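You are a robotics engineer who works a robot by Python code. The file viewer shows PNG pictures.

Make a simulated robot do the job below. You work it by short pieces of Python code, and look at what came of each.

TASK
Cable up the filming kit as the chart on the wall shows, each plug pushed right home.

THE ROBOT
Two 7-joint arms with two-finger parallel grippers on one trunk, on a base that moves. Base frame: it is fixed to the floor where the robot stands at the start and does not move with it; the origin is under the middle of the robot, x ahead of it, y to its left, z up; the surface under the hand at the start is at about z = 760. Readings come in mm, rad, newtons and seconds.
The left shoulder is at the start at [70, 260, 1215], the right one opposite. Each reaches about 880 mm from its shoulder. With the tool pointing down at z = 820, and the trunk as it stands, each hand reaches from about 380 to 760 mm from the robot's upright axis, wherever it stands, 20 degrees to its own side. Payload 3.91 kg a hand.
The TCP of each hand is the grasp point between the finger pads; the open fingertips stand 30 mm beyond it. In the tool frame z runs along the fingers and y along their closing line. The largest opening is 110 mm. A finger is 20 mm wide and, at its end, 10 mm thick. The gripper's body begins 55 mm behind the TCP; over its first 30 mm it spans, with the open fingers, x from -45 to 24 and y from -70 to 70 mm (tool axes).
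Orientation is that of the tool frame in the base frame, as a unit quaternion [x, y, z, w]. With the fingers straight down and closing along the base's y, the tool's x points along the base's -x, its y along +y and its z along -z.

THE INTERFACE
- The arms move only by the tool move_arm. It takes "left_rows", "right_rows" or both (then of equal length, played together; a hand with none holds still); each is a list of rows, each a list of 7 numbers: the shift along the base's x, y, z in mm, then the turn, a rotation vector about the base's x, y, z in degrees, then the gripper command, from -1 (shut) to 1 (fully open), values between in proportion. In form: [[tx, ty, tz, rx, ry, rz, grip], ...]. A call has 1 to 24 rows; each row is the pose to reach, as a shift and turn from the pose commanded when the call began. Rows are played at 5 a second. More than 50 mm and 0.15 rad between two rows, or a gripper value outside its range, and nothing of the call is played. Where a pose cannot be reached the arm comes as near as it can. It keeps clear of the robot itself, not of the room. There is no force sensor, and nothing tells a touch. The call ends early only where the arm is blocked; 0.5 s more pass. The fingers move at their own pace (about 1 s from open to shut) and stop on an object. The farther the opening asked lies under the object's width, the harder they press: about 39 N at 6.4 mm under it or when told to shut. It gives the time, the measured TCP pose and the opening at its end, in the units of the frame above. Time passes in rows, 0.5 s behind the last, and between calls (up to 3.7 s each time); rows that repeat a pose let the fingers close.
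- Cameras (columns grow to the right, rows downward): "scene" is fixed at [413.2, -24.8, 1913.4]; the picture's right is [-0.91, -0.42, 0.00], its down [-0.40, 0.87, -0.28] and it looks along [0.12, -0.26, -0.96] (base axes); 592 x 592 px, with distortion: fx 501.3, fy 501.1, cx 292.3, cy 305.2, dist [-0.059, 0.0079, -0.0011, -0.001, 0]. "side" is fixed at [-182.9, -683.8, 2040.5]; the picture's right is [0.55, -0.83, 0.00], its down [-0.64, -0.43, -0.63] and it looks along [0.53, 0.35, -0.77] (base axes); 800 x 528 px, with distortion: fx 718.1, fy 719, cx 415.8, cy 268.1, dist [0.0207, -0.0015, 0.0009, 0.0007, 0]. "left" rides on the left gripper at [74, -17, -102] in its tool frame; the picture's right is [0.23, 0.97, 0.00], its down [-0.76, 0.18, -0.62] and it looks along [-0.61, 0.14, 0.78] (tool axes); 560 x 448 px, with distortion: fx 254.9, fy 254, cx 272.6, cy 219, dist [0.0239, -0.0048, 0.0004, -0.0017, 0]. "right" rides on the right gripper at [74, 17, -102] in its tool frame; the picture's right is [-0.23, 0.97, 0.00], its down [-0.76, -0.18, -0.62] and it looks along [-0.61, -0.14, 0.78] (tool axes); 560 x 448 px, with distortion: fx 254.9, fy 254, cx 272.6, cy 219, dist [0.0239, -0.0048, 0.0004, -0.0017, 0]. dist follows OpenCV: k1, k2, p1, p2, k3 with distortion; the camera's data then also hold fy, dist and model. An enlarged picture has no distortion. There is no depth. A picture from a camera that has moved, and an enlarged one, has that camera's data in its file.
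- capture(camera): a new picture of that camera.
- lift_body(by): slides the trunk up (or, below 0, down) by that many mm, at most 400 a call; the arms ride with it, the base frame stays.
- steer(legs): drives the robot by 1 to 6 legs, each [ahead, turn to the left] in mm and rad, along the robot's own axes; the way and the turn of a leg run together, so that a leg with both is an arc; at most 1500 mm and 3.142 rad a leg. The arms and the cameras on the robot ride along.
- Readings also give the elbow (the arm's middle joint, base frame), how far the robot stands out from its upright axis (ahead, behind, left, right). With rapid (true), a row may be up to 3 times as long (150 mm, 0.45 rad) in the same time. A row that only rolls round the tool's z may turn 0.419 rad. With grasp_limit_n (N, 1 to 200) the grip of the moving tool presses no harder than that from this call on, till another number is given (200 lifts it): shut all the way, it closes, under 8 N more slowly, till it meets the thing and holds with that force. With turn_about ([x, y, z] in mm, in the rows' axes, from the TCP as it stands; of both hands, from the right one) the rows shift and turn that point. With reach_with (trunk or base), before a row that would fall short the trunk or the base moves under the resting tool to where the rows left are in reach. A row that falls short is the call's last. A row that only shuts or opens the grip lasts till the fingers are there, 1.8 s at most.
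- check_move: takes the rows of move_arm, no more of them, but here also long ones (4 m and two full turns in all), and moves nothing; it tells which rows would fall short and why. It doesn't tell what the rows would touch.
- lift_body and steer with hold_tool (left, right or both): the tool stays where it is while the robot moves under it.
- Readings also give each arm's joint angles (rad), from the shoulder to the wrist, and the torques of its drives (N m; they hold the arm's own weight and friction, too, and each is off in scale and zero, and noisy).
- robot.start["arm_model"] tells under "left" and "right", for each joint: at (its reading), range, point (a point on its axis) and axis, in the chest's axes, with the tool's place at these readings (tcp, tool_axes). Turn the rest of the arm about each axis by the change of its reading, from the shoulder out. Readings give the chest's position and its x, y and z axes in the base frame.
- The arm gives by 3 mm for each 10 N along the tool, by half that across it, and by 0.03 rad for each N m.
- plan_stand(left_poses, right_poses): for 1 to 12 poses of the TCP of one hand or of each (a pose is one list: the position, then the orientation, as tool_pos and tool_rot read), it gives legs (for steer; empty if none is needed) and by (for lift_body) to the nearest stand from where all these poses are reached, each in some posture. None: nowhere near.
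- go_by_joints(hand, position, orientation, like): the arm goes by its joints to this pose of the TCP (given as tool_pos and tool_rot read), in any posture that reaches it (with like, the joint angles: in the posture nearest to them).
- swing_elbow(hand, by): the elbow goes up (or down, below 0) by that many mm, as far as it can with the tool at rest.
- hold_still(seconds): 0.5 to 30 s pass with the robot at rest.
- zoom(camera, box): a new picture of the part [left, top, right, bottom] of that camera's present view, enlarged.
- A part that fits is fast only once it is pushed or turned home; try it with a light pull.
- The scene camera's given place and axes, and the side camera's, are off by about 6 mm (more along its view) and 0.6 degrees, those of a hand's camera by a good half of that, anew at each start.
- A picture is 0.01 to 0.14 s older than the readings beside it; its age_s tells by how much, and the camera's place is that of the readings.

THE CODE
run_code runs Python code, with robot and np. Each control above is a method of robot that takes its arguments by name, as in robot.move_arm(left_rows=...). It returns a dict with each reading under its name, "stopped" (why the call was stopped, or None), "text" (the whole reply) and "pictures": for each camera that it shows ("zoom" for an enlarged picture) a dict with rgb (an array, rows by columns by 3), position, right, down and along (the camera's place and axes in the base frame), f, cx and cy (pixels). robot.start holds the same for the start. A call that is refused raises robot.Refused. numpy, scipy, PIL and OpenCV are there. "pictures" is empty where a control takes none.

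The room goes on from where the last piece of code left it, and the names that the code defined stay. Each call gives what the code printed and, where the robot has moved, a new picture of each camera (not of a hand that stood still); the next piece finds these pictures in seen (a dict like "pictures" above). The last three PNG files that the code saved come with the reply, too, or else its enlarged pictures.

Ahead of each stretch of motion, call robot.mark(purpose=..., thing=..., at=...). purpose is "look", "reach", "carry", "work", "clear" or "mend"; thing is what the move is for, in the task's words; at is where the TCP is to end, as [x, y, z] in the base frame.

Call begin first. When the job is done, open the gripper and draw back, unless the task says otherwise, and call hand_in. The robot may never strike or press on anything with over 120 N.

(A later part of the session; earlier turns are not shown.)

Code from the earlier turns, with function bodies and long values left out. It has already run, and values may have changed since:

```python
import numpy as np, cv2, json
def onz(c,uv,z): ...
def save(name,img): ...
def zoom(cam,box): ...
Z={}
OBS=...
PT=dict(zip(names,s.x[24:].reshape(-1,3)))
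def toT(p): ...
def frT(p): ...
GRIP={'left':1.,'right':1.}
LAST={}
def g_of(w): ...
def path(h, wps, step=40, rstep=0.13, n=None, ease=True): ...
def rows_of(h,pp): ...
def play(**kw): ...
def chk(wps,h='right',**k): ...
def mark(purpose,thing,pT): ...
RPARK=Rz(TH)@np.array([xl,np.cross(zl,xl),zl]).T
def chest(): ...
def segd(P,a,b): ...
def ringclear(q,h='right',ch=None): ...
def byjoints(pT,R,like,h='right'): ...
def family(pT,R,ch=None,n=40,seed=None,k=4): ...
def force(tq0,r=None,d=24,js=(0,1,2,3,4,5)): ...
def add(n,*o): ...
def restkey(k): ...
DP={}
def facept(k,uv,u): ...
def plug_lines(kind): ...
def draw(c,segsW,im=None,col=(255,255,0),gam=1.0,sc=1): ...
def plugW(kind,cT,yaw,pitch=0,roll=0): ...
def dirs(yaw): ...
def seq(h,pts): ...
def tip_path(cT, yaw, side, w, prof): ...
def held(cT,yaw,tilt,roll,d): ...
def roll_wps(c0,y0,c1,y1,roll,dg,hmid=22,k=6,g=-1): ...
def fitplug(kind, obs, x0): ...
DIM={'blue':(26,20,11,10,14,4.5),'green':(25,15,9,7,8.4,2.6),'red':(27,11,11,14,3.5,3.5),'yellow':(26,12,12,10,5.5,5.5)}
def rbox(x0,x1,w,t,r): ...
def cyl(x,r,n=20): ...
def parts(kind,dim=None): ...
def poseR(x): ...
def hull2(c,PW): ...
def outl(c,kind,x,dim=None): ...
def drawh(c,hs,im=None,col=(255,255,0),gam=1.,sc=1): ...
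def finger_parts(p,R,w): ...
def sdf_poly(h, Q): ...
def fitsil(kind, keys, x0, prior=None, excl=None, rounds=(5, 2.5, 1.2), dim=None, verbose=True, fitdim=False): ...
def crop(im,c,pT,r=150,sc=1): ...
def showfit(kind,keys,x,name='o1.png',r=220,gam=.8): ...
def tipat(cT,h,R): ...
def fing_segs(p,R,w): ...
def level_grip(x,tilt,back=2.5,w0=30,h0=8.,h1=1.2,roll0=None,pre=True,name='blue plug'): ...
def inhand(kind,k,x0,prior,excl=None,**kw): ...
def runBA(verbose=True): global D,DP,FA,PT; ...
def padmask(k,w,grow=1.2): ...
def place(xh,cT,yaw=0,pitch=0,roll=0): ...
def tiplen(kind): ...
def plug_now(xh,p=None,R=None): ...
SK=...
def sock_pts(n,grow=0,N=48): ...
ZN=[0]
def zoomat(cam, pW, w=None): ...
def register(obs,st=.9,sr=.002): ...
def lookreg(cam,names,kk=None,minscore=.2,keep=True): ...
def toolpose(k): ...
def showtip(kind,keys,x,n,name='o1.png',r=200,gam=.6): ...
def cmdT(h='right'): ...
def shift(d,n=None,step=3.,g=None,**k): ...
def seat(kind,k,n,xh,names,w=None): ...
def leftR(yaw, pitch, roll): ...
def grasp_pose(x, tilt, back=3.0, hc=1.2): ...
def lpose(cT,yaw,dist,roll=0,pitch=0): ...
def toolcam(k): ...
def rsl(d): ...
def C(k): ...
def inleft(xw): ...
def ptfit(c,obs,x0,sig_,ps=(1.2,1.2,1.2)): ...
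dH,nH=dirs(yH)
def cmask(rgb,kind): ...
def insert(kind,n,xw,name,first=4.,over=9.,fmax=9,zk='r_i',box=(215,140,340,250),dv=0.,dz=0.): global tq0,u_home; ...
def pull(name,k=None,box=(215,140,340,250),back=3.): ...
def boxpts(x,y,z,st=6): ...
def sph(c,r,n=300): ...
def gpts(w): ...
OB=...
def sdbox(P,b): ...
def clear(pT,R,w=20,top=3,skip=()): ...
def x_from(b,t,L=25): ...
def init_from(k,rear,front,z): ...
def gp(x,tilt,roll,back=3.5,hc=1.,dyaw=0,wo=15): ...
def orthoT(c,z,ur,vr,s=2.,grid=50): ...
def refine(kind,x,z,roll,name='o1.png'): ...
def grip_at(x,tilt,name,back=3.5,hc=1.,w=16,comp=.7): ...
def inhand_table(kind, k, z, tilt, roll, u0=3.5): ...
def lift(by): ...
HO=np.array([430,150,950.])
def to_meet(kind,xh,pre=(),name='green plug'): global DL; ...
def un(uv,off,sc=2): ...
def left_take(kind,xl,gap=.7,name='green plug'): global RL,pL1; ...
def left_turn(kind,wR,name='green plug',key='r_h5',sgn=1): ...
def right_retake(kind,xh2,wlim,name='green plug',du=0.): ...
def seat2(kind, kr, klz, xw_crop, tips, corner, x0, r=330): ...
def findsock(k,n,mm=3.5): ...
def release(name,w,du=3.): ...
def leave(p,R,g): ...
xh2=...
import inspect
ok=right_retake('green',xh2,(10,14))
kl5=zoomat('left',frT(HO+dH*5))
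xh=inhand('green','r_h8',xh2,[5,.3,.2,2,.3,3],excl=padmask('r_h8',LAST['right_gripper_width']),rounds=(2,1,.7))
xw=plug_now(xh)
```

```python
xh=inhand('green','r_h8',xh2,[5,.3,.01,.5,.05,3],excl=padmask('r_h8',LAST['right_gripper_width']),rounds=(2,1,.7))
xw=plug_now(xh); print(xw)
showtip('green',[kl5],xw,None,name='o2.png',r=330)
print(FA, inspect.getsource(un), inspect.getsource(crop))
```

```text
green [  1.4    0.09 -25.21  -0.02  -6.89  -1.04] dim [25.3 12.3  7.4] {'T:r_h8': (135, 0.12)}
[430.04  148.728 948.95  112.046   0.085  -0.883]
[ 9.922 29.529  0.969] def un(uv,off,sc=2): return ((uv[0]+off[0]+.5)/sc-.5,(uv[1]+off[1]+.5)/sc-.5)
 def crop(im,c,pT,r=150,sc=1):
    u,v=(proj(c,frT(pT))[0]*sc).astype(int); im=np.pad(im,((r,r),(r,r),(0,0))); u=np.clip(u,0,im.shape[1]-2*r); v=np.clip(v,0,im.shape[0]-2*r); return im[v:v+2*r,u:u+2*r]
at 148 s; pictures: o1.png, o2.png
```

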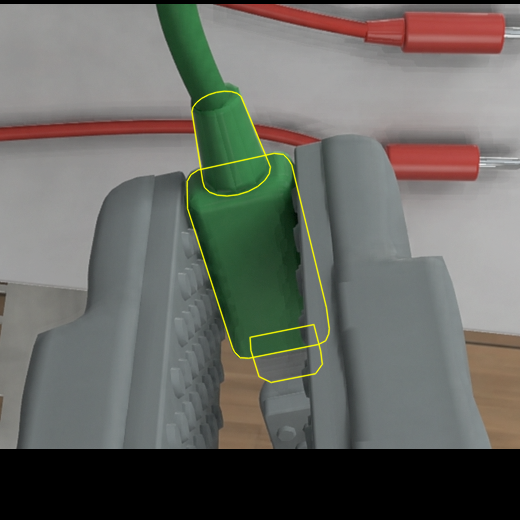

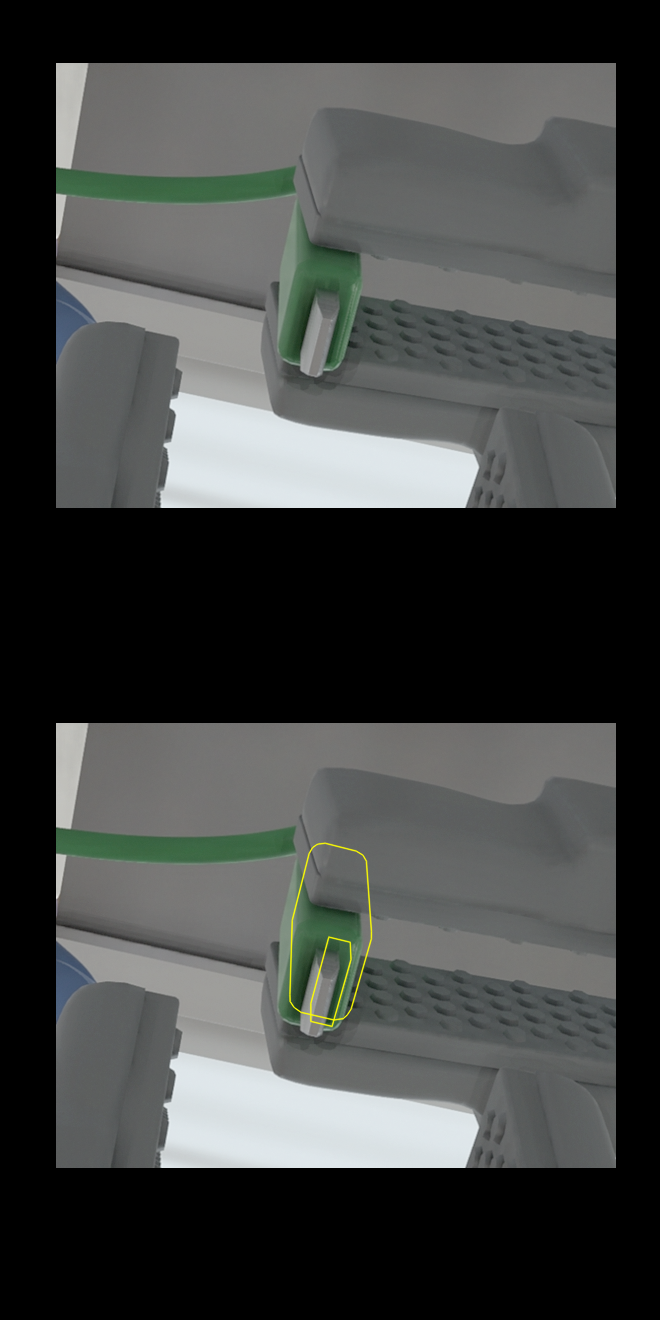

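```python
c=C(kl5); im=drawh(c,[],gam=.6,sc=2); cr=crop(im,c,xw[:3]+poseR(xw)[:,0]*(tiplen('green')-2),330,2)
sub=cr[200:420,240:400]; big=cv2.resize(sub,None,fx=4,fy=4,interpolation=cv2.INTER_CUBIC)
for x_ in range(240,400,20): cv2.line(big,((x_-240)*4,0),((x_-240)*4,10),(255,0,0),1); cv2.putText(big,str(x_),((x_-240)*4,24),0,.4,(255,255,0))
for y_ in range(200,420,20): cv2.line(big,(0,(y_-200)*4),(10,(y_-200)*4),(255,0,0),1); cv2.putText(big,str(y_),(12,(y_-200)*4+4),0,.4,(255,255,0))
save('o1.png',big)
```

```text
at 148 s; pictures: o1.png
```

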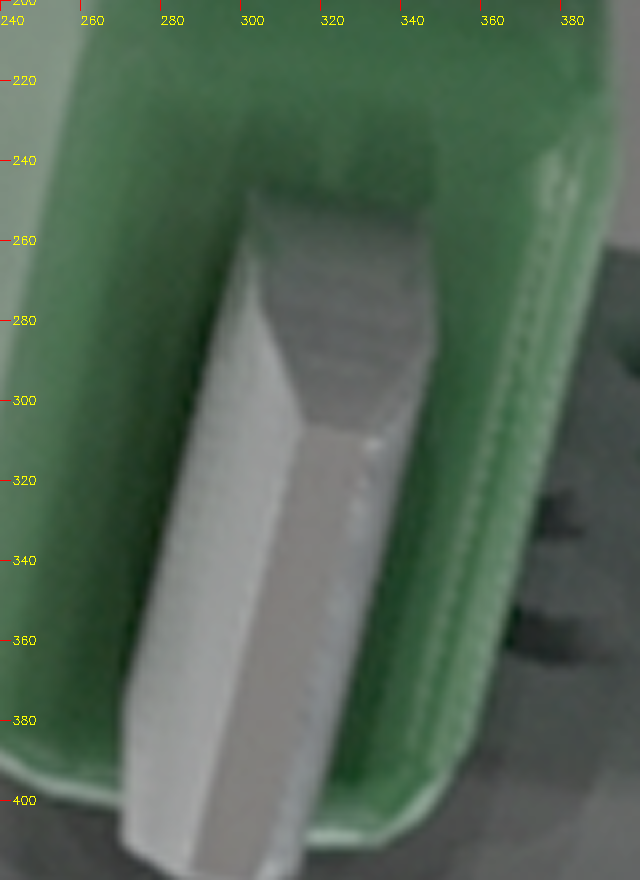

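```python
sub=cr[60:460,200:440]; big=cv2.resize(sub,None,fx=2.5,fy=2.5,interpolation=cv2.INTER_CUBIC)
for x_ in range(200,440,20): cv2.line(big,(int((x_-200)*2.5),0),(int((x_-200)*2.5),10),(255,0,0),1); cv2.putText(big,str(x_),(int((x_-200)*2.5),24),0,.4,(255,255,0))
for y_ in range(60,460,20): cv2.line(big,(0,int((y_-60)*2.5)),(10,int((y_-60)*2.5)),(255,0,0),1); cv2.putText(big,str(y_),(12,int((y_-60)*2.5)+4),0,.4,(255,255,0))
save('o1.png',big)
```

```text
at 148 s; pictures: o1.png
```

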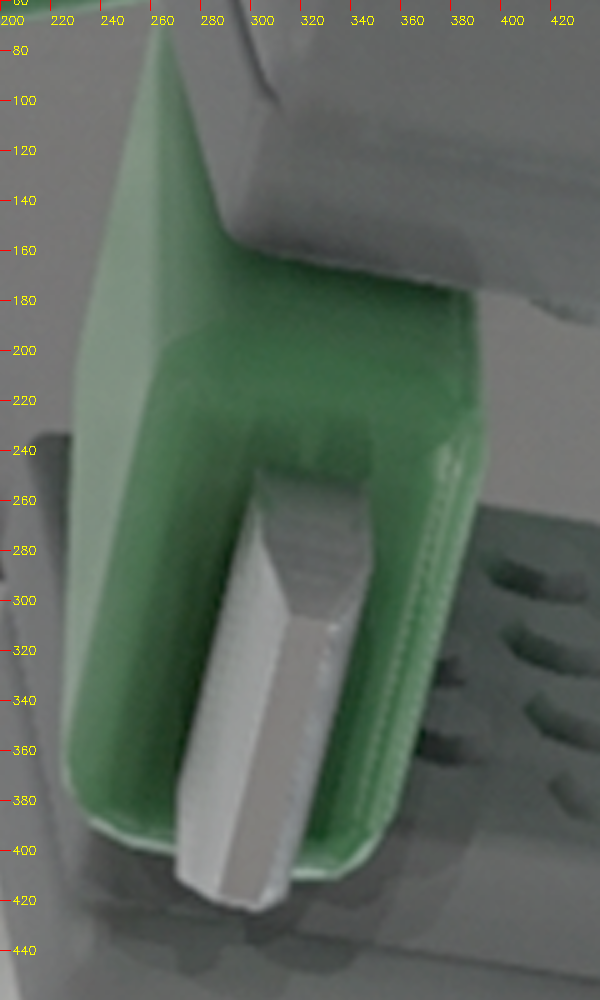

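```python
tcrop=np.r_[xw[:3]+poseR(xw)[:,0]*(tiplen('green')-2),0,0,0]
xh=seat2('green','r_h8',kl5,tcrop,[(324,308),(296,421)],(292,159),xh)
print(xh, plug_now(xh))
for n in ['batUSB','batFAN','batTFL','batTFR','batBFL']: print(n,toT(PT[n]))
ks=zoomat('side',frT([415.5,-262,815]))
save('o2.png',cv2.resize(Z[ks]['rgb'],None,fx=1.2,fy=1.2))
```

```text
left image offset [-4.913  6.721]
[  1.9     0.112 -25.945  -0.04   -6.891  -1.696] [ 0.2  1.5 -0.6 -3.9]
[  1.9     0.112 -25.945  -0.04   -6.891  -1.696] [429.796 149.264 948.278 112.028   0.083  -1.535]
batUSB [ 449.791 -213.871  805.164]
batFAN [ 449.814 -258.861  805.231]
batTFL [ 451.693 -180.85   878.216]
batTFR [ 451.575 -336.871  875.914]
batBFL [ 451.974 -181.194  762.257]
at 148 s; pictures: o1.png, o2.png
```

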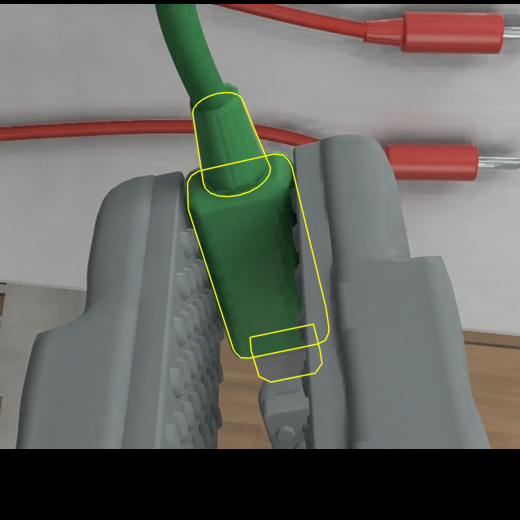

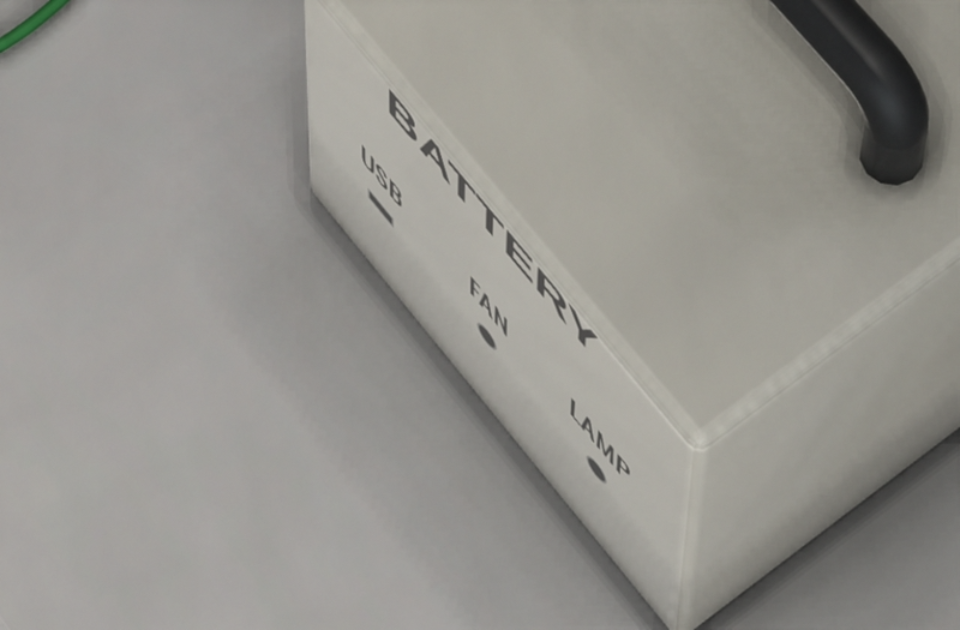

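```python
def blob(k,uv,r=22):
    g=Z[k]['rgb'].astype(float).mean(2); u,v=int(uv[0]),int(uv[1]); s=g[v-r:v+r+1,u-r:u+r+1]
    bg=np.percentile(s,70); lo=s.min(); m=s<(bg+lo)/2
    from scipy.ndimage import label
    lab,n=label(m); l=lab[r,r] if lab[r,r] else lab[np.unravel_index(np.argmin(s+np.hypot(*np.mgrid[-r:r+1,-r:r+1])*3),s.shape)]
    yy,xx=np.nonzero(lab==l); return np.array([u-r+xx.mean(),v-r+yy.mean()])
bs={}
for n,uv in [('batUSB',(381,208)),('batFAN',(487,336)),('batLAMP',(596,470))]:
    q=blob(ks,np.array(uv)/1.2); bs[n]=q; print(n,q*1.2,toT(onz(C(ks),q,805.2)))
# same for the old picture as a bias check
for n in ['batUSB','batFAN']:
    print(n,[(k,np.round(toT(onz(C(k),uv,805.2)),1)) for k,uv in OBS[n]])
print(toT(onz(C(ks),np.array([698,443])/1.2,877)))
```

```text
batUSB [380.4   207.791] [ 415.895 -217.199  805.2  ]
batFAN [486.283 335.819] [ 416.032 -262.027  805.2  ]
batLAMP [595.927 469.233] [ 416.032 -307.056  805.2  ]
batUSB [('side_bat', array([ 449.8, -213.9,  805.2])), ('l_bat', array([ 449.8, -213.8,  805.2]))]
batFAN [('side_bat', array([ 449.9, -258.8,  805.2])), ('l_bat', array([ 449.8, -258.9,  805.2]))]
[ 418.286 -339.971  877.   ]
at 148 s; pictures: none, as the robot has not moved
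```

```python
for n,p in [('batUSB',[415.9,-217.2,805.2]),('batFAN',[416.0,-262.1,805.2]),('batLAMP',[416.0,-307.1,805.2])]:
    PT[n]=frT(np.array(p)); OBS.pop(n,None)
print(OB)
S=toT(PT['batUSB'])
pp,Rp=place(xh,S-[10+tiplen('green'),0,0])
ph,Rh=place(xh,S-[DIM['green'][0]/2,0,0])
print(pp,ph,clear(ph,Rh,12),clear(ph,Rh,22))
p1,R1=place(xh,[405,10,925],yaw=62); p2,R2=place(xh,[378,-150,850],yaw=10)
wps=[(p1,R1,-1),(p2,R2,-1),(pp,Rp,-1)]
rp=path('right',wps); print(len(rp))
for p,R,g in rp: print(np.round(toT(p)),clear(toT(p),R,12,top=2))
pL,RL=cmdT('left'); print(pL,RPARK)
lp=path('left',[(pL+dH*40,RL,g_of(30)),([460,455,975],RPARK,g_of(30))],n=len(rp)); print(len(lp))
print(chk(wps))
```

```text
{'camera': ((651, 750), (-73, 68), (835, 920)), 'camhandle': ((692, 709), (-52, 53), (920, 956)), 'lens': ((662, 738), (68, 135), (840, 916)), 'monitor': ((651.7, 735), (152, 283), (775, 853)), 'screen': ((735, 756), (133, 302), (775, 960)), 'mic': ((650.5, 750), (-199, -110), (775, 853)), 'michead': ((694, 746), (-135, -50), (972, 1026)), 'mictail': ((707, 733), (-197, -135), (986, 1013)), 'micpole': ((714, 726), (-160, -147), (853, 990)), 'battery': ((415, 587), (-342, -183), (760, 878)), 'bathandle': ((492, 511), (-320, -203), (878, 914)), 'light': ((649, 740), (-498, -409), (760, 848)), 'pole': ((684, 700), (-461, -445), (848, 1140)), 'wall': ((820, 900), (-900, 900), (0, 2000)), 'railbase': ((675, 735), (-235, 310), (760, 775)), 'plugVID': ((616, 651), (35, 55), (856, 868)), 'plugMON': ((617, 652), (231, 251), (806, 818)), 'cableVID': ((575, 616), (25, 48), (800, 866)), 'plugPOW': ((616, 651), (6, 19), (857, 866))}
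[ 381.551 -218.069  830.715] [ 398.251 -218.069  830.715] [(3.2, 'finger', 'battery'), (8.5, 'rail', 'battery'), (16.4, 'box', 'battery')] [(3.2, 'finger', 'battery'), (8.5, 'rail', 'battery'), (16.4, 'box', 'battery')]
17
[430. 135. 973.] [(171.8, 'finger', 'cableVID'), (194.4, 'rail', 'cableVID')]
[426. 114. 969.] [(163.7, 'finger', 'cableVID'), (184.7, 'rail', 'cableVID')]
[422.  94. 966.] [(158.9, 'finger', 'cableVID'), (179.9, 'rail', 'cableVID')]
[417.  73. 962.] [(157.7, 'finger', 'cableVID'), (180.1, 'rail', 'cableVID')]
[413.  53. 959.] [(158.4, 'finger', 'cableVID'), (181.7, 'rail', 'cableVID')]
[409.  33. 955.] [(159.1, 'finger', 'cableVID'), (180.7, 'rail', 'cableVID')]
[405.  12. 952.] [(161.1, 'finger', 'cableVID'), (181.8, 'rail', 'cableVID')]
[401.  -9. 944.] [(163.6, 'finger', 'battery'), (164.8, 'finger', 'cableVID')]
[396. -32. 933.] [(138.1, 'finger', 'battery'), (139.8, 'rail', 'battery')]
[392. -54. 922.] [(113.5, 'finger', 'battery'), (116.4, 'rail', 'battery')]
[388. -76. 912.] [(90.3, 'finger', 'battery'), (96.7, 'rail', 'battery')]
[384. -98. 901.] [(69.7, 'finger', 'battery'), (82.3, 'rail', 'battery')]
[ 379. -120.  891.] [(50.3, 'finger', 'battery'), (69.1, 'rail', 'battery')]
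[ 375. -142.  880.] [(32.8, 'finger', 'battery'), (59.0, 'rail', 'battery')]
[ 375. -170.  863.] [(24.2, 'finger', 'battery'), (44.2, 'rail', 'battery')]
[ 380. -202.  842.] [(21.3, 'finger', 'battery'), (25.4, 'rail', 'battery')]
[ 382. -218.  831.] [(18.4, 'box', 'battery'), (18.7, 'rail', 'battery')]
[403.189 215.421 949.341] [[ 0.585 -0.709  0.394]
 [-0.323 -0.649 -0.688]
 [ 0.744  0.275 -0.609]]
17
17 every row is in reach
None
at 148 s; pictures: scene, side
```

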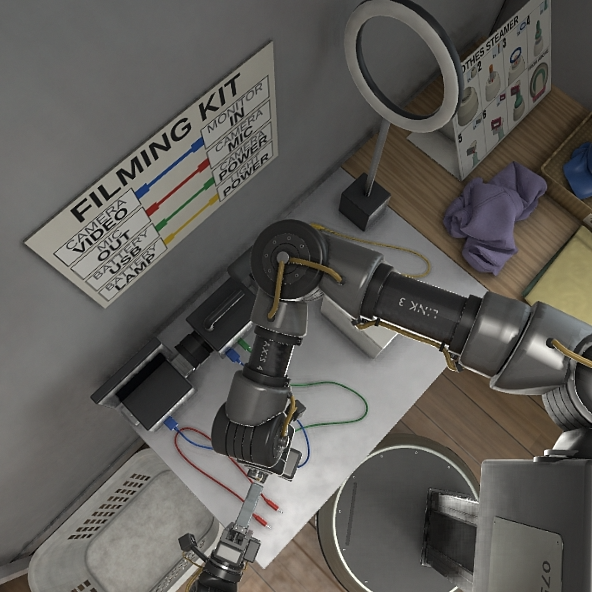

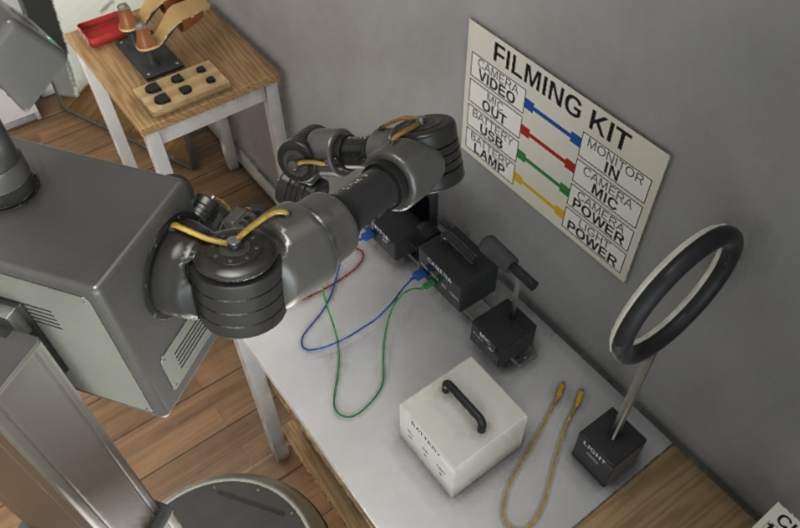

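```python
t=robot.check_move(left_rows=rows_of('left',lp),right_rows=rows_of('right',rp))['text']; print(t)
if 'every row is in reach' in t:
    mark('carry','green plug',pp)
    play(left=lp,right=rp)
    Z['r_u1']=zoom('right',[215,140,340,250])
    kf=zoomat('right',PT['batFAN']); kl_=zoomat('right',PT['batLAMP'])
    im=lookreg('right',['batUSB','batFAN','batLAMP'],{'batUSB':'r_u1','batFAN':kf,'batLAMP':kl_},keep=False); save('o2.png',im)
    xw=plug_now(xh,*toolpose('r_u1')); print(xw, xw[:3]+poseR(xw)[:,0]*tiplen('green')-toT(PT['batUSB']))
    ks2=zoomat('side',PT['batUSB'])
    showtip('green',['r_u1',ks2],xw,'batUSB',r=250)
```

```text
every row is in reach
left t 153.1 T [458.9 454.9 974.6] err [-1.1 -0.1 -0.4] [-0.03  0.12 -0.06] w 30.0 q [ 1.14  0.52 -1.61  1.16 -0.48  0.36 -1.87] elb [  81.  561. 1239.] tq [23.79, 2.42, 8.19, 1.81, 1.25, 0.49, -0.01]
right t 153.1 T [ 381.9 -215.4  830. ] err [ 0.3  2.7 -0.7] [ 0.53 -0.06  0.13] w 11.6 q [ 0.65  1.18 -1.99  2.1  -0.23 -0.88  2.5 ] elb [ 473. -401. 1245.] tq [6.9, 11.47, 0.8, 4.17, 0.11, -0.06, 0.09]
  batUSB 0.42 [-3.51  1.14];  batFAN 0.79 [0.11 0.57];  batLAMP 0.87 [0.6  0.67];
right reg [ 2.17 -1.   -6.78] [-0.7 -0.8 -1.5] res [ 7.  -0.9 -7.1  1.5  1.1 -0.8]
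[ 383.29  -212.305  808.435    0.086   -0.143    0.539] [-13.261   4.924   3.187]
at 153 s; pictures: scene, right, left, side, o2.png, o1.png
```

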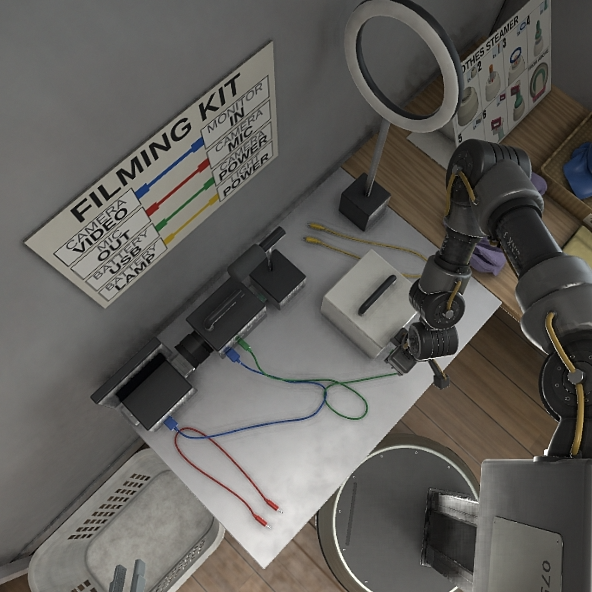

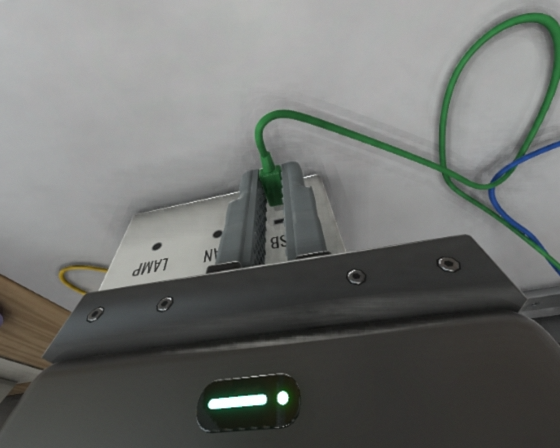

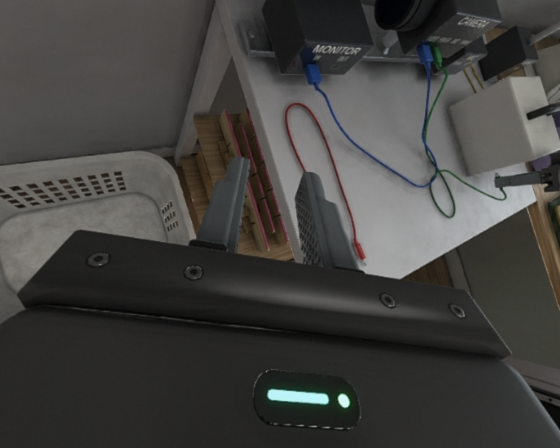

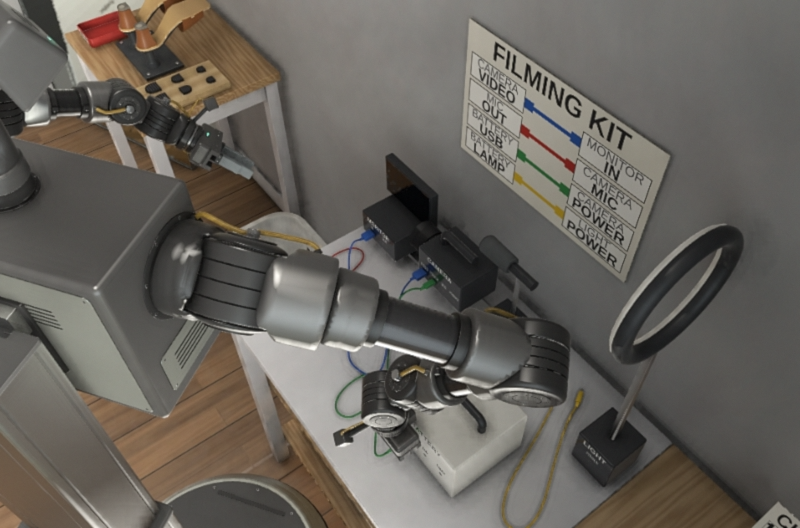

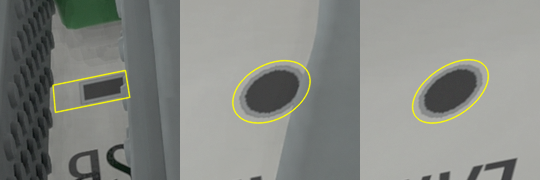

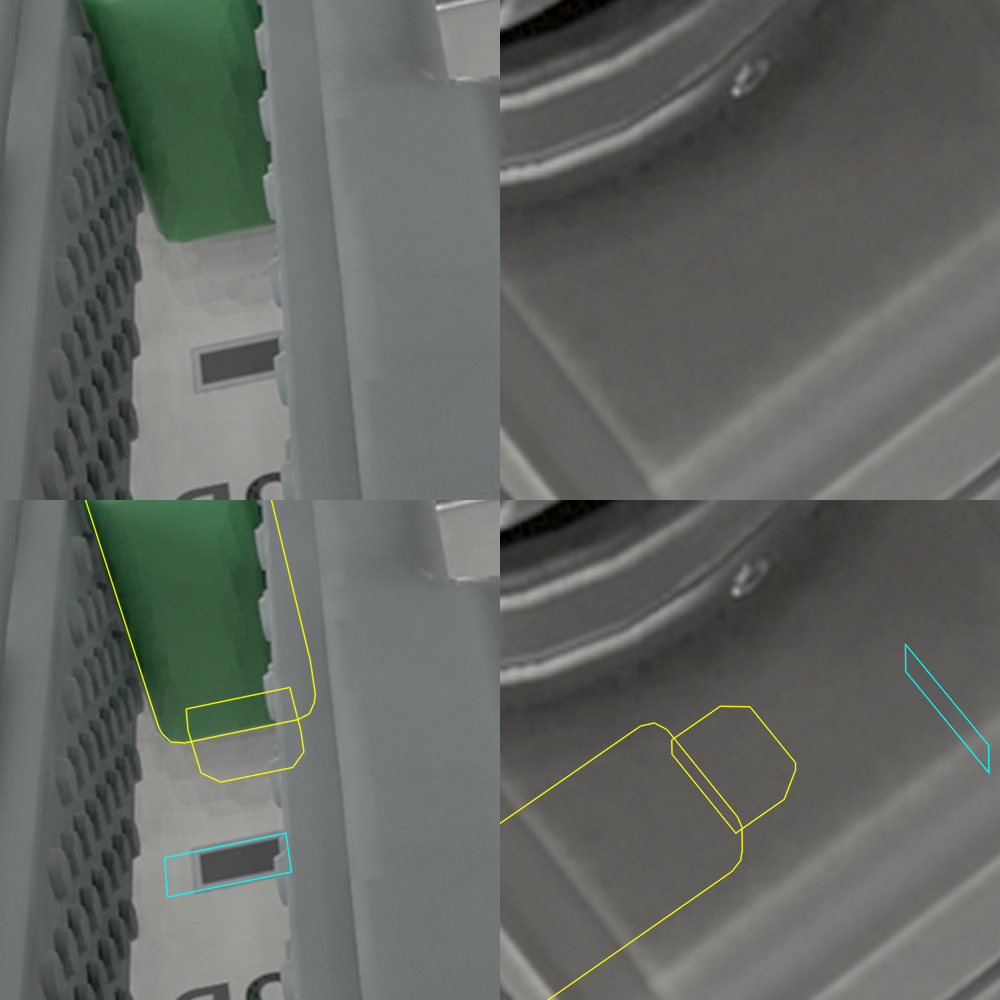

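```python
DP.pop(restkey('r_u1'),None)
im=lookreg('right',['batFAN','batLAMP'],{'batFAN':kf,'batLAMP':kl_},keep=False)
xw=plug_now(xh,*toolpose('r_u1')); print(xw, xw[:3]+poseR(xw)[:,0]*tiplen('green')-toT(PT['batUSB']))
print(plug_now(xh))
kL=zoomat('left',PT['batUSB'])
showtip('green',['r_u1',kL],xw,'batUSB',r=250)
```

```text
batFAN 0.79 [0.11 0.57];  batLAMP 0.87 [0.6  0.67];
right reg [ 0.11 -0.55 -0.94] [-0.4  0.6 -0.7] res [ 0.8  0.2 -0.7 -0.3]
[ 387.184 -215.308  804.49     0.059   -0.147    0.447] [-9.366  1.912 -0.76 ]
[ 386.875 -214.282  804.5      0.128    0.06     0.53 ]
at 153 s; pictures: o1.png
```

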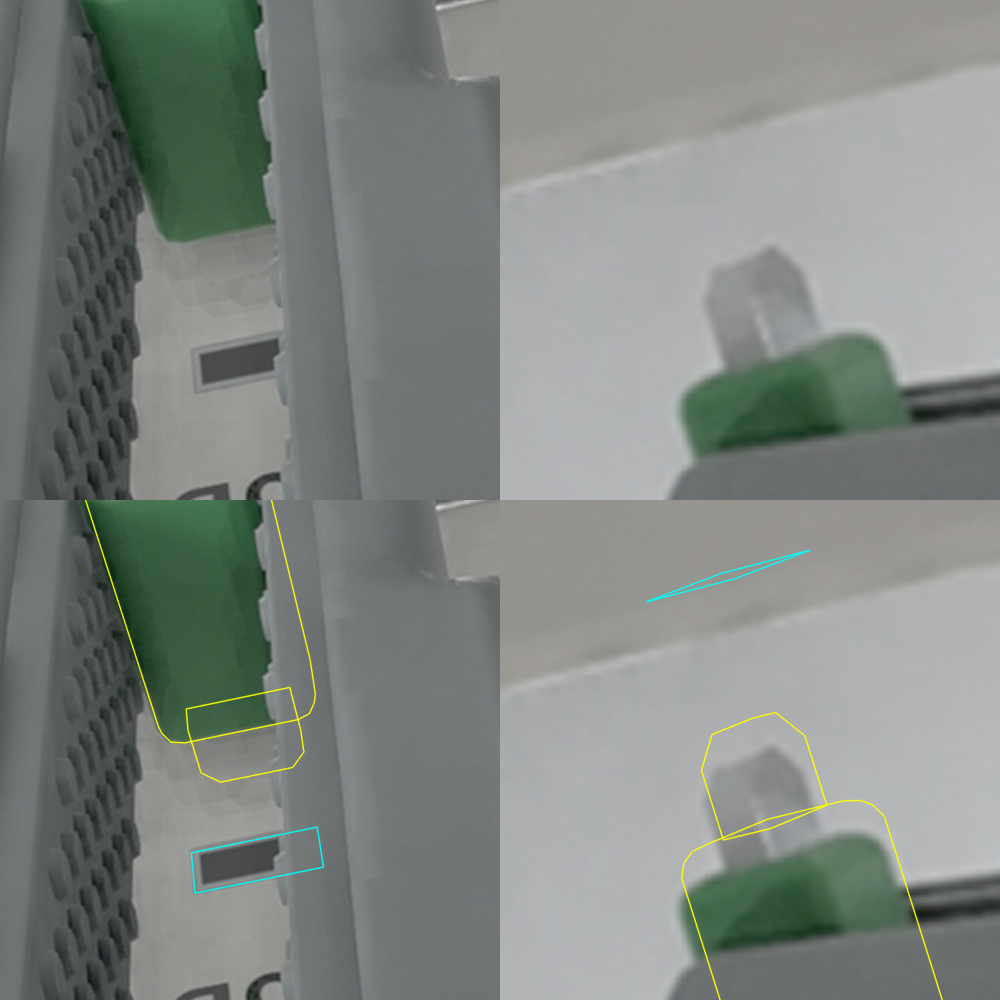

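```python
p,R=cmdT(); mark('work','green plug',p+[16,-1.5,.7])
play(right=seq('right',[(p+[3,-.7,.5],R,-1),(p+[6,-1.,.7],R,-1)]))
Z['r_u2']=zoom('right',[215,140,340,250]); kf=zoomat('right',PT['batFAN']); kl_=zoomat('right',PT['batLAMP'])
im=lookreg('right',['batFAN','batLAMP'],{'batFAN':kf,'batLAMP':kl_},keep=False); save('o2.png',im)
xw=plug_now(xh,*toolpose('r_u2')); print(xw, xw[:3]+poseR(xw)[:,0]*tiplen('green')-toT(PT['batUSB']))
kL=zoomat('left',PT['batUSB'])
showtip('green',['r_u2',kL],xw,'batUSB',r=250)
```

```text
right t 154.6 T [ 386.3 -218.3  831. ] err [-1.3  0.8 -0.4] [ 0.42 -0.08  0.01] w 11.6 q [ 0.66  1.19 -1.99  2.09 -0.24 -0.87  2.5 ] elb [ 473. -404. 1248.] tq [6.11, 11.48, 0.7, 4.14, 0.28, 0.03, 0.02]
  batFAN 0.83 [0.18 0.47];  batLAMP 0.9 [0.36 0.59];
right reg [-0.08 -0.42 -0.32] [-0.4  0.3 -0.5] res [ 0.3  0.2 -0.3 -0.3]
[ 391.608 -217.472  805.889    0.079   -0.033    0.535] [-4.942 -0.245  0.678]
at 155 s; pictures: scene, right, side, o2.png, o1.png
```

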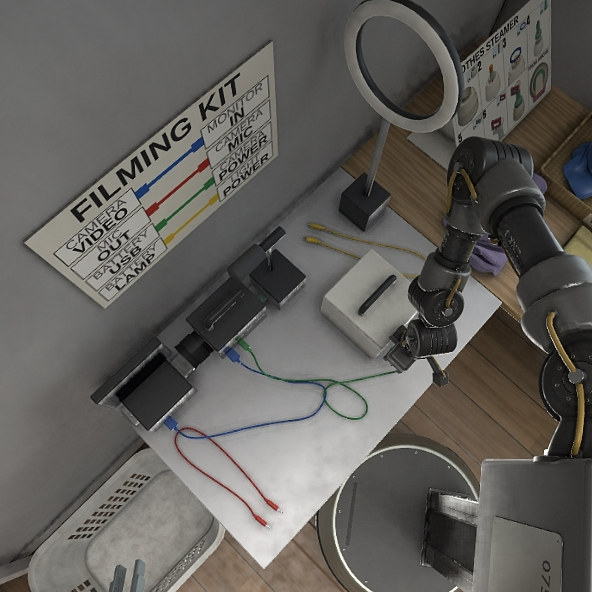

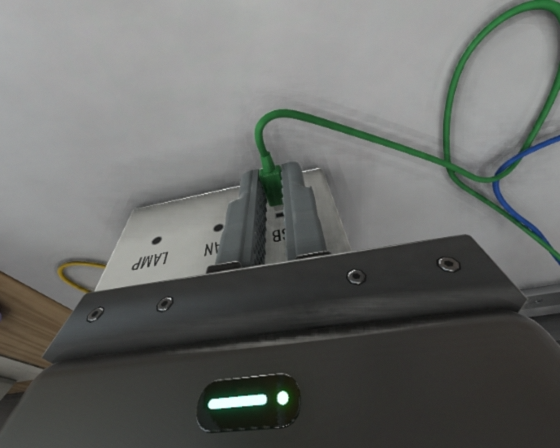

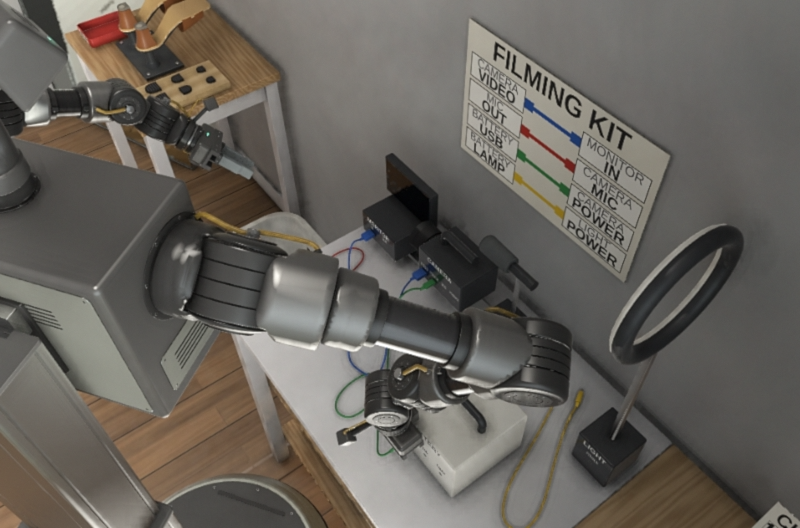

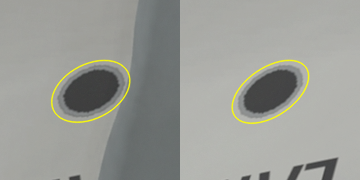

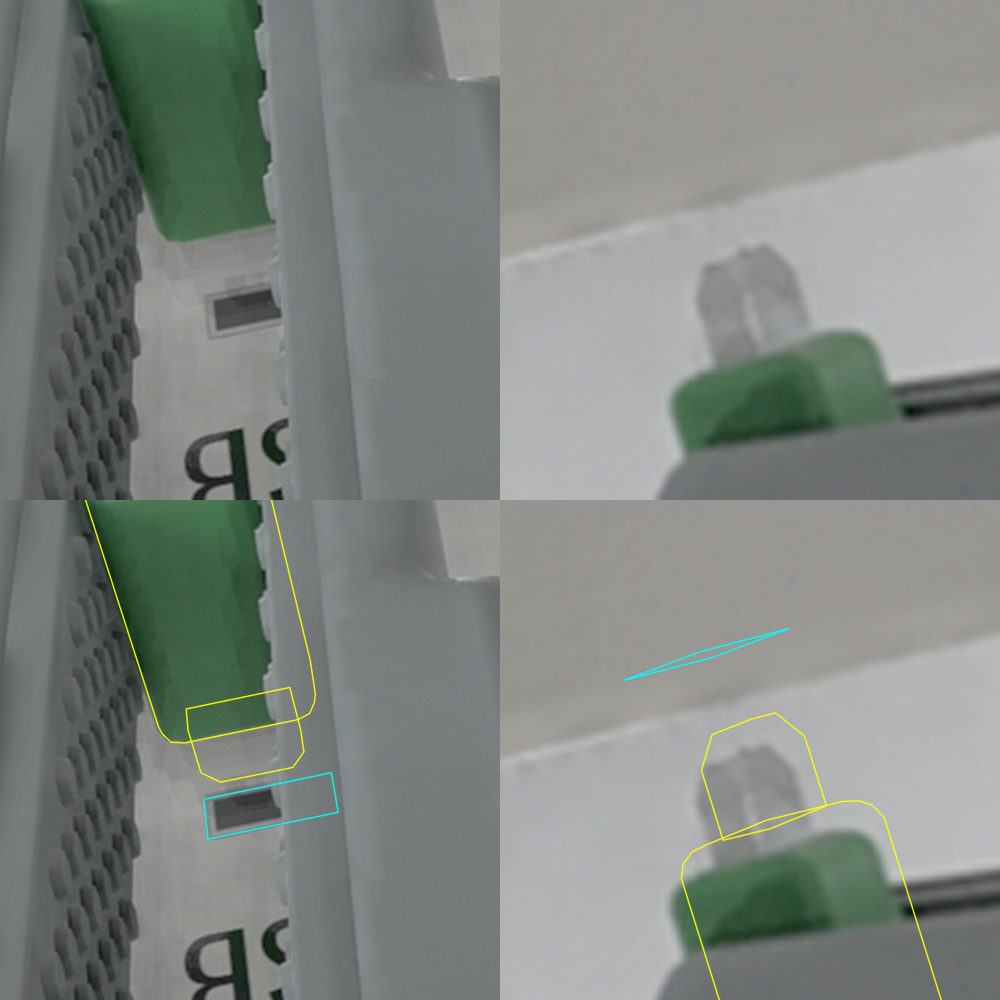

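```python
ok=insert('green','batUSB',xw,'green plug',over=7.5,zk='r_u3')
kL=zoomat('left',PT['batUSB']); kf=zoomat('right',PT['batFAN']); kl_=zoomat('right',PT['batLAMP'])
for n,k in(('batFAN',kf),('batLAMP',kl_)): print(n,findsock(k,n)[1:])
save('o1.png',np.hstack([cv2.resize(Z[k]['rgb'],(560,480)) for k in(('r_u3b' if ok else 'r_u3a'),kL)]))
```

```text
right t 155.7 T [ 392.5 -219.   830.8] err [-3.8 -0.1  0.1] [0.57 0.41 0.14] w 11.6 q [ 0.7   1.2  -2.02  2.08 -0.26 -0.84  2.52] elb [ 478. -401. 1248.] tq [9.68, 13.48, 2.69, 2.13, 0.63, -0.79, 0.1]
F [ 4.7 -0.8  0.5] depth by reading 1.3
right t 157.0 T [ 397.9 -218.8  831.9] err [-8.8  0.   1.2] [0.55 1.11 0.39] w 11.6 q [ 0.72  1.2  -2.01  2.07 -0.3  -0.8   2.54] elb [ 480. -404. 1253.] tq [13.73, 16.54, 4.83, -1.29, 1.36, -2.64, 0.1]
F [13.5 -3.1  2.4] short of home by reading 0.0
batFAN (np.float64(0.8470007997793138), array([0.183, 1.674]))
batLAMP (np.float64(0.8691309825987146), array([0.53 , 1.777]))
at 157 s; pictures: scene, right, side, o1.png
```

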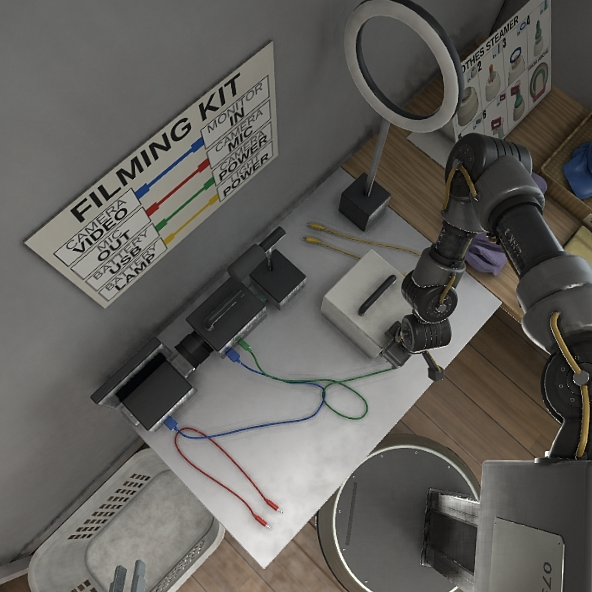

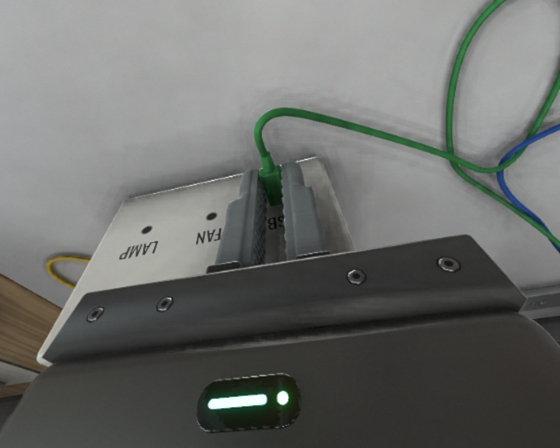

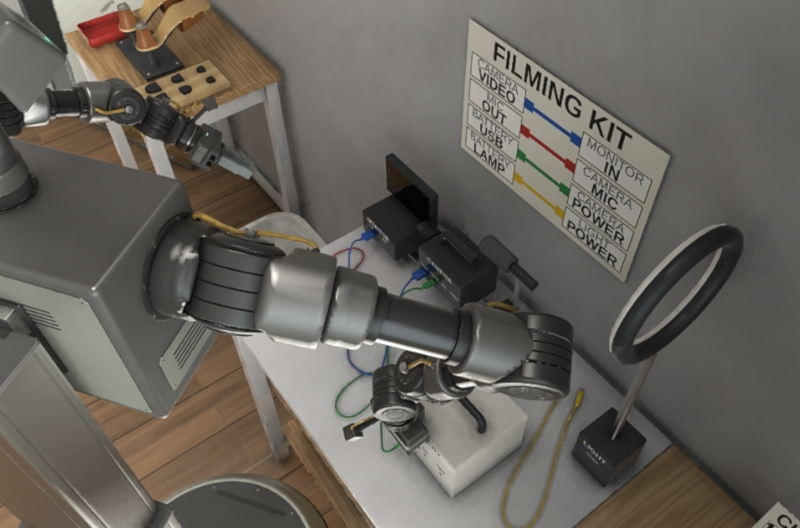

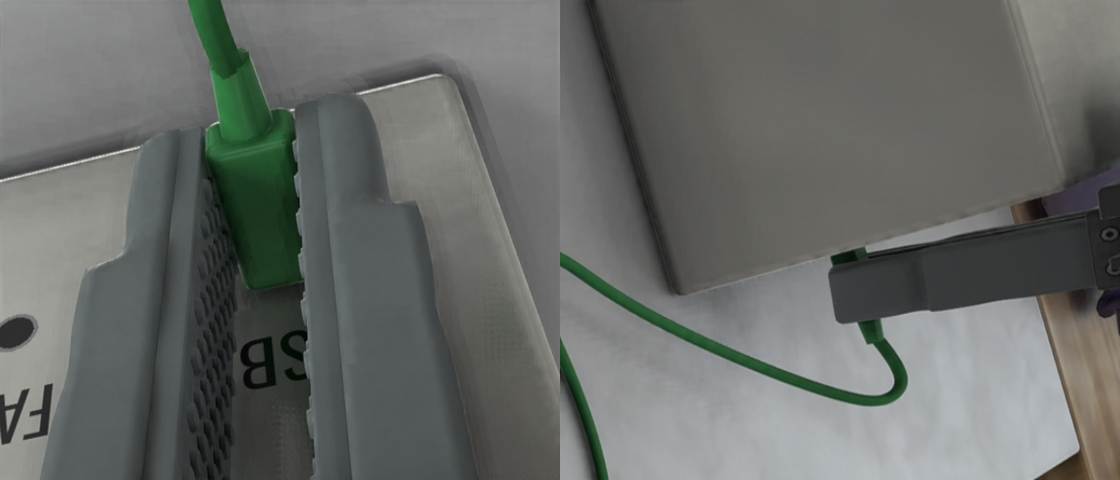

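```python
im=lookreg('right',['batFAN','batLAMP'],{'batFAN':kf,'batLAMP':kl_},keep=False)
xh_b=inhand('green','r_u3b',xh,[5,.3,.01,.5,.05,3],excl=padmask('r_u3b',LAST['right_gripper_width']),rounds=(2,1,.7))
xw=plug_now(xh_b,*toolpose('r_u3b')); print(xw, 'shoulder',xw[:3]+poseR(xw)[:,0]*DIM['green'][0]/2-toT(PT['batUSB']))
ks3=zoomat('side',PT['batLAMP']); print('side LAMP',findsock(ks3,'batLAMP')[1:])
Z['l_u']=zoomat('left',PT['batUSB']) and Z['l_a%d'%ZN[0]]
showtip('green',['r_u3b','l_u'],xw,'batUSB',r=250)
```

```text
batFAN 0.85 [0.18 1.67];  batLAMP 0.87 [0.53 1.78];
right reg [ 0.01 -1.4  -0.68] [-1.1  0.5 -0.4] res [ 0.4 -0.2 -0.4 -0. ]
green [  1.79  -0.28 -25.94  -0.06  -6.89  -1.27] dim [25.3 12.3  7.4] {'T:r_u3b': (108, 0.11)}
[ 403.142 -218.021  805.82     0.358   -1.125    1.141] shoulder [-0.11  -0.742  0.372]
side LAMP (np.float64(0.6351820683495588), array([ 0.063, -0.043]))
at 157 s; pictures: o1.png
```

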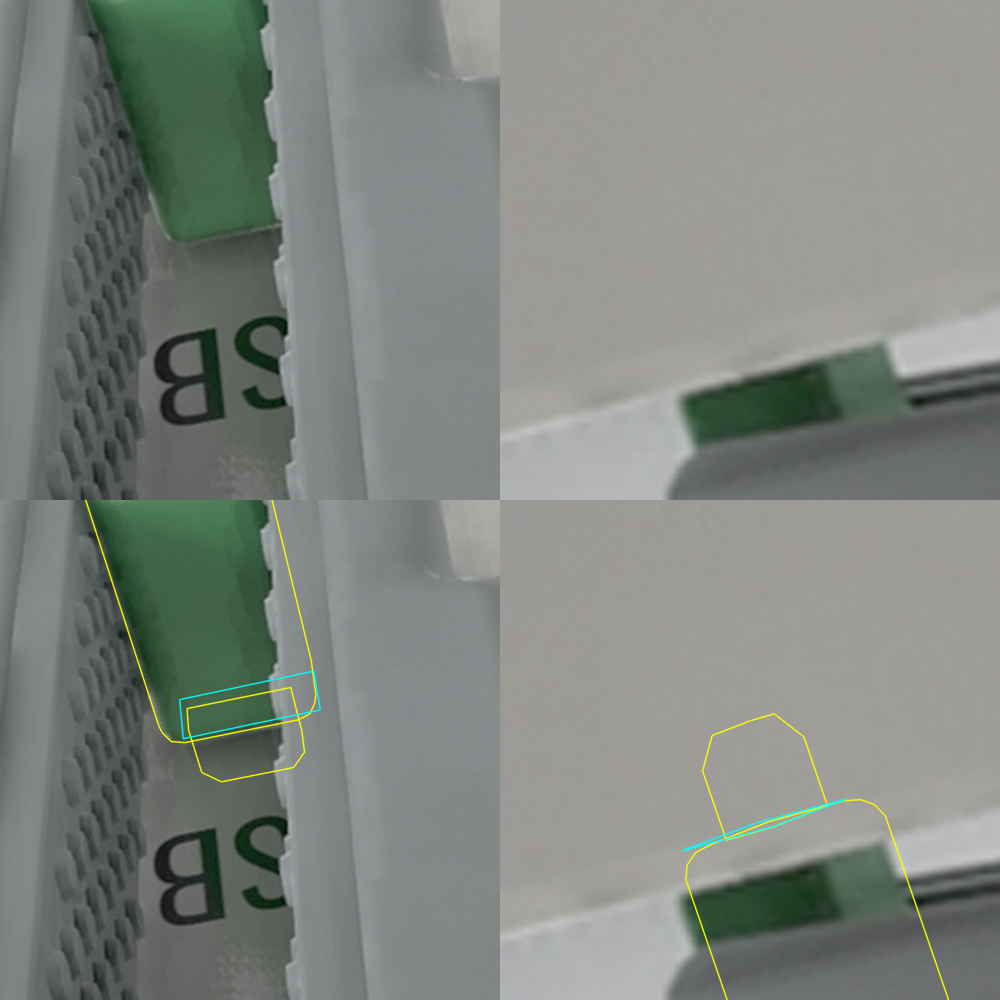

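```python
pull('green plug','r_u4',back=3.8)
kf=zoomat('right',PT['batFAN']); kl_=zoomat('right',PT['batLAMP'])
im=lookreg('right',['batFAN','batLAMP'],{'batFAN':kf,'batLAMP':kl_},keep=False)
xw=plug_now(xh_b,*toolpose('r_u4')); print('shoulder',xw[:3]+poseR(xw)[:,0]*DIM['green'][0]/2-toT(PT['batUSB']))
kL=zoomat('left',PT['batUSB'])
showtip('green',['r_u4',kL],xw,'batUSB',r=250)
```

```text
right t 158.0 T [ 397.1 -219.1  830.8] err [ 3.  -0.2  0.1] [ 0.49 -0.53  0.12] w 11.6 q [ 0.69  1.2  -2.01  2.08 -0.24 -0.86  2.5 ] elb [ 474. -405. 1249.] tq [2.49, 10.39, -1.61, 6.04, -0.7, 0.97, 0.12]
F [-6.3 -0.9 -0.1] moved back by reading 0.8
  batFAN 0.84 [0.08 0.18];  batLAMP 0.85 [0.32 0.23];
right reg [ 0.04 -0.16 -0.47] [-0.1  0.3 -0.4] res [ 0.4  0.1 -0.3 -0.2]
shoulder [-0.195 -0.615  0.187]
at 158 s; pictures: scene, side, o1.png
```

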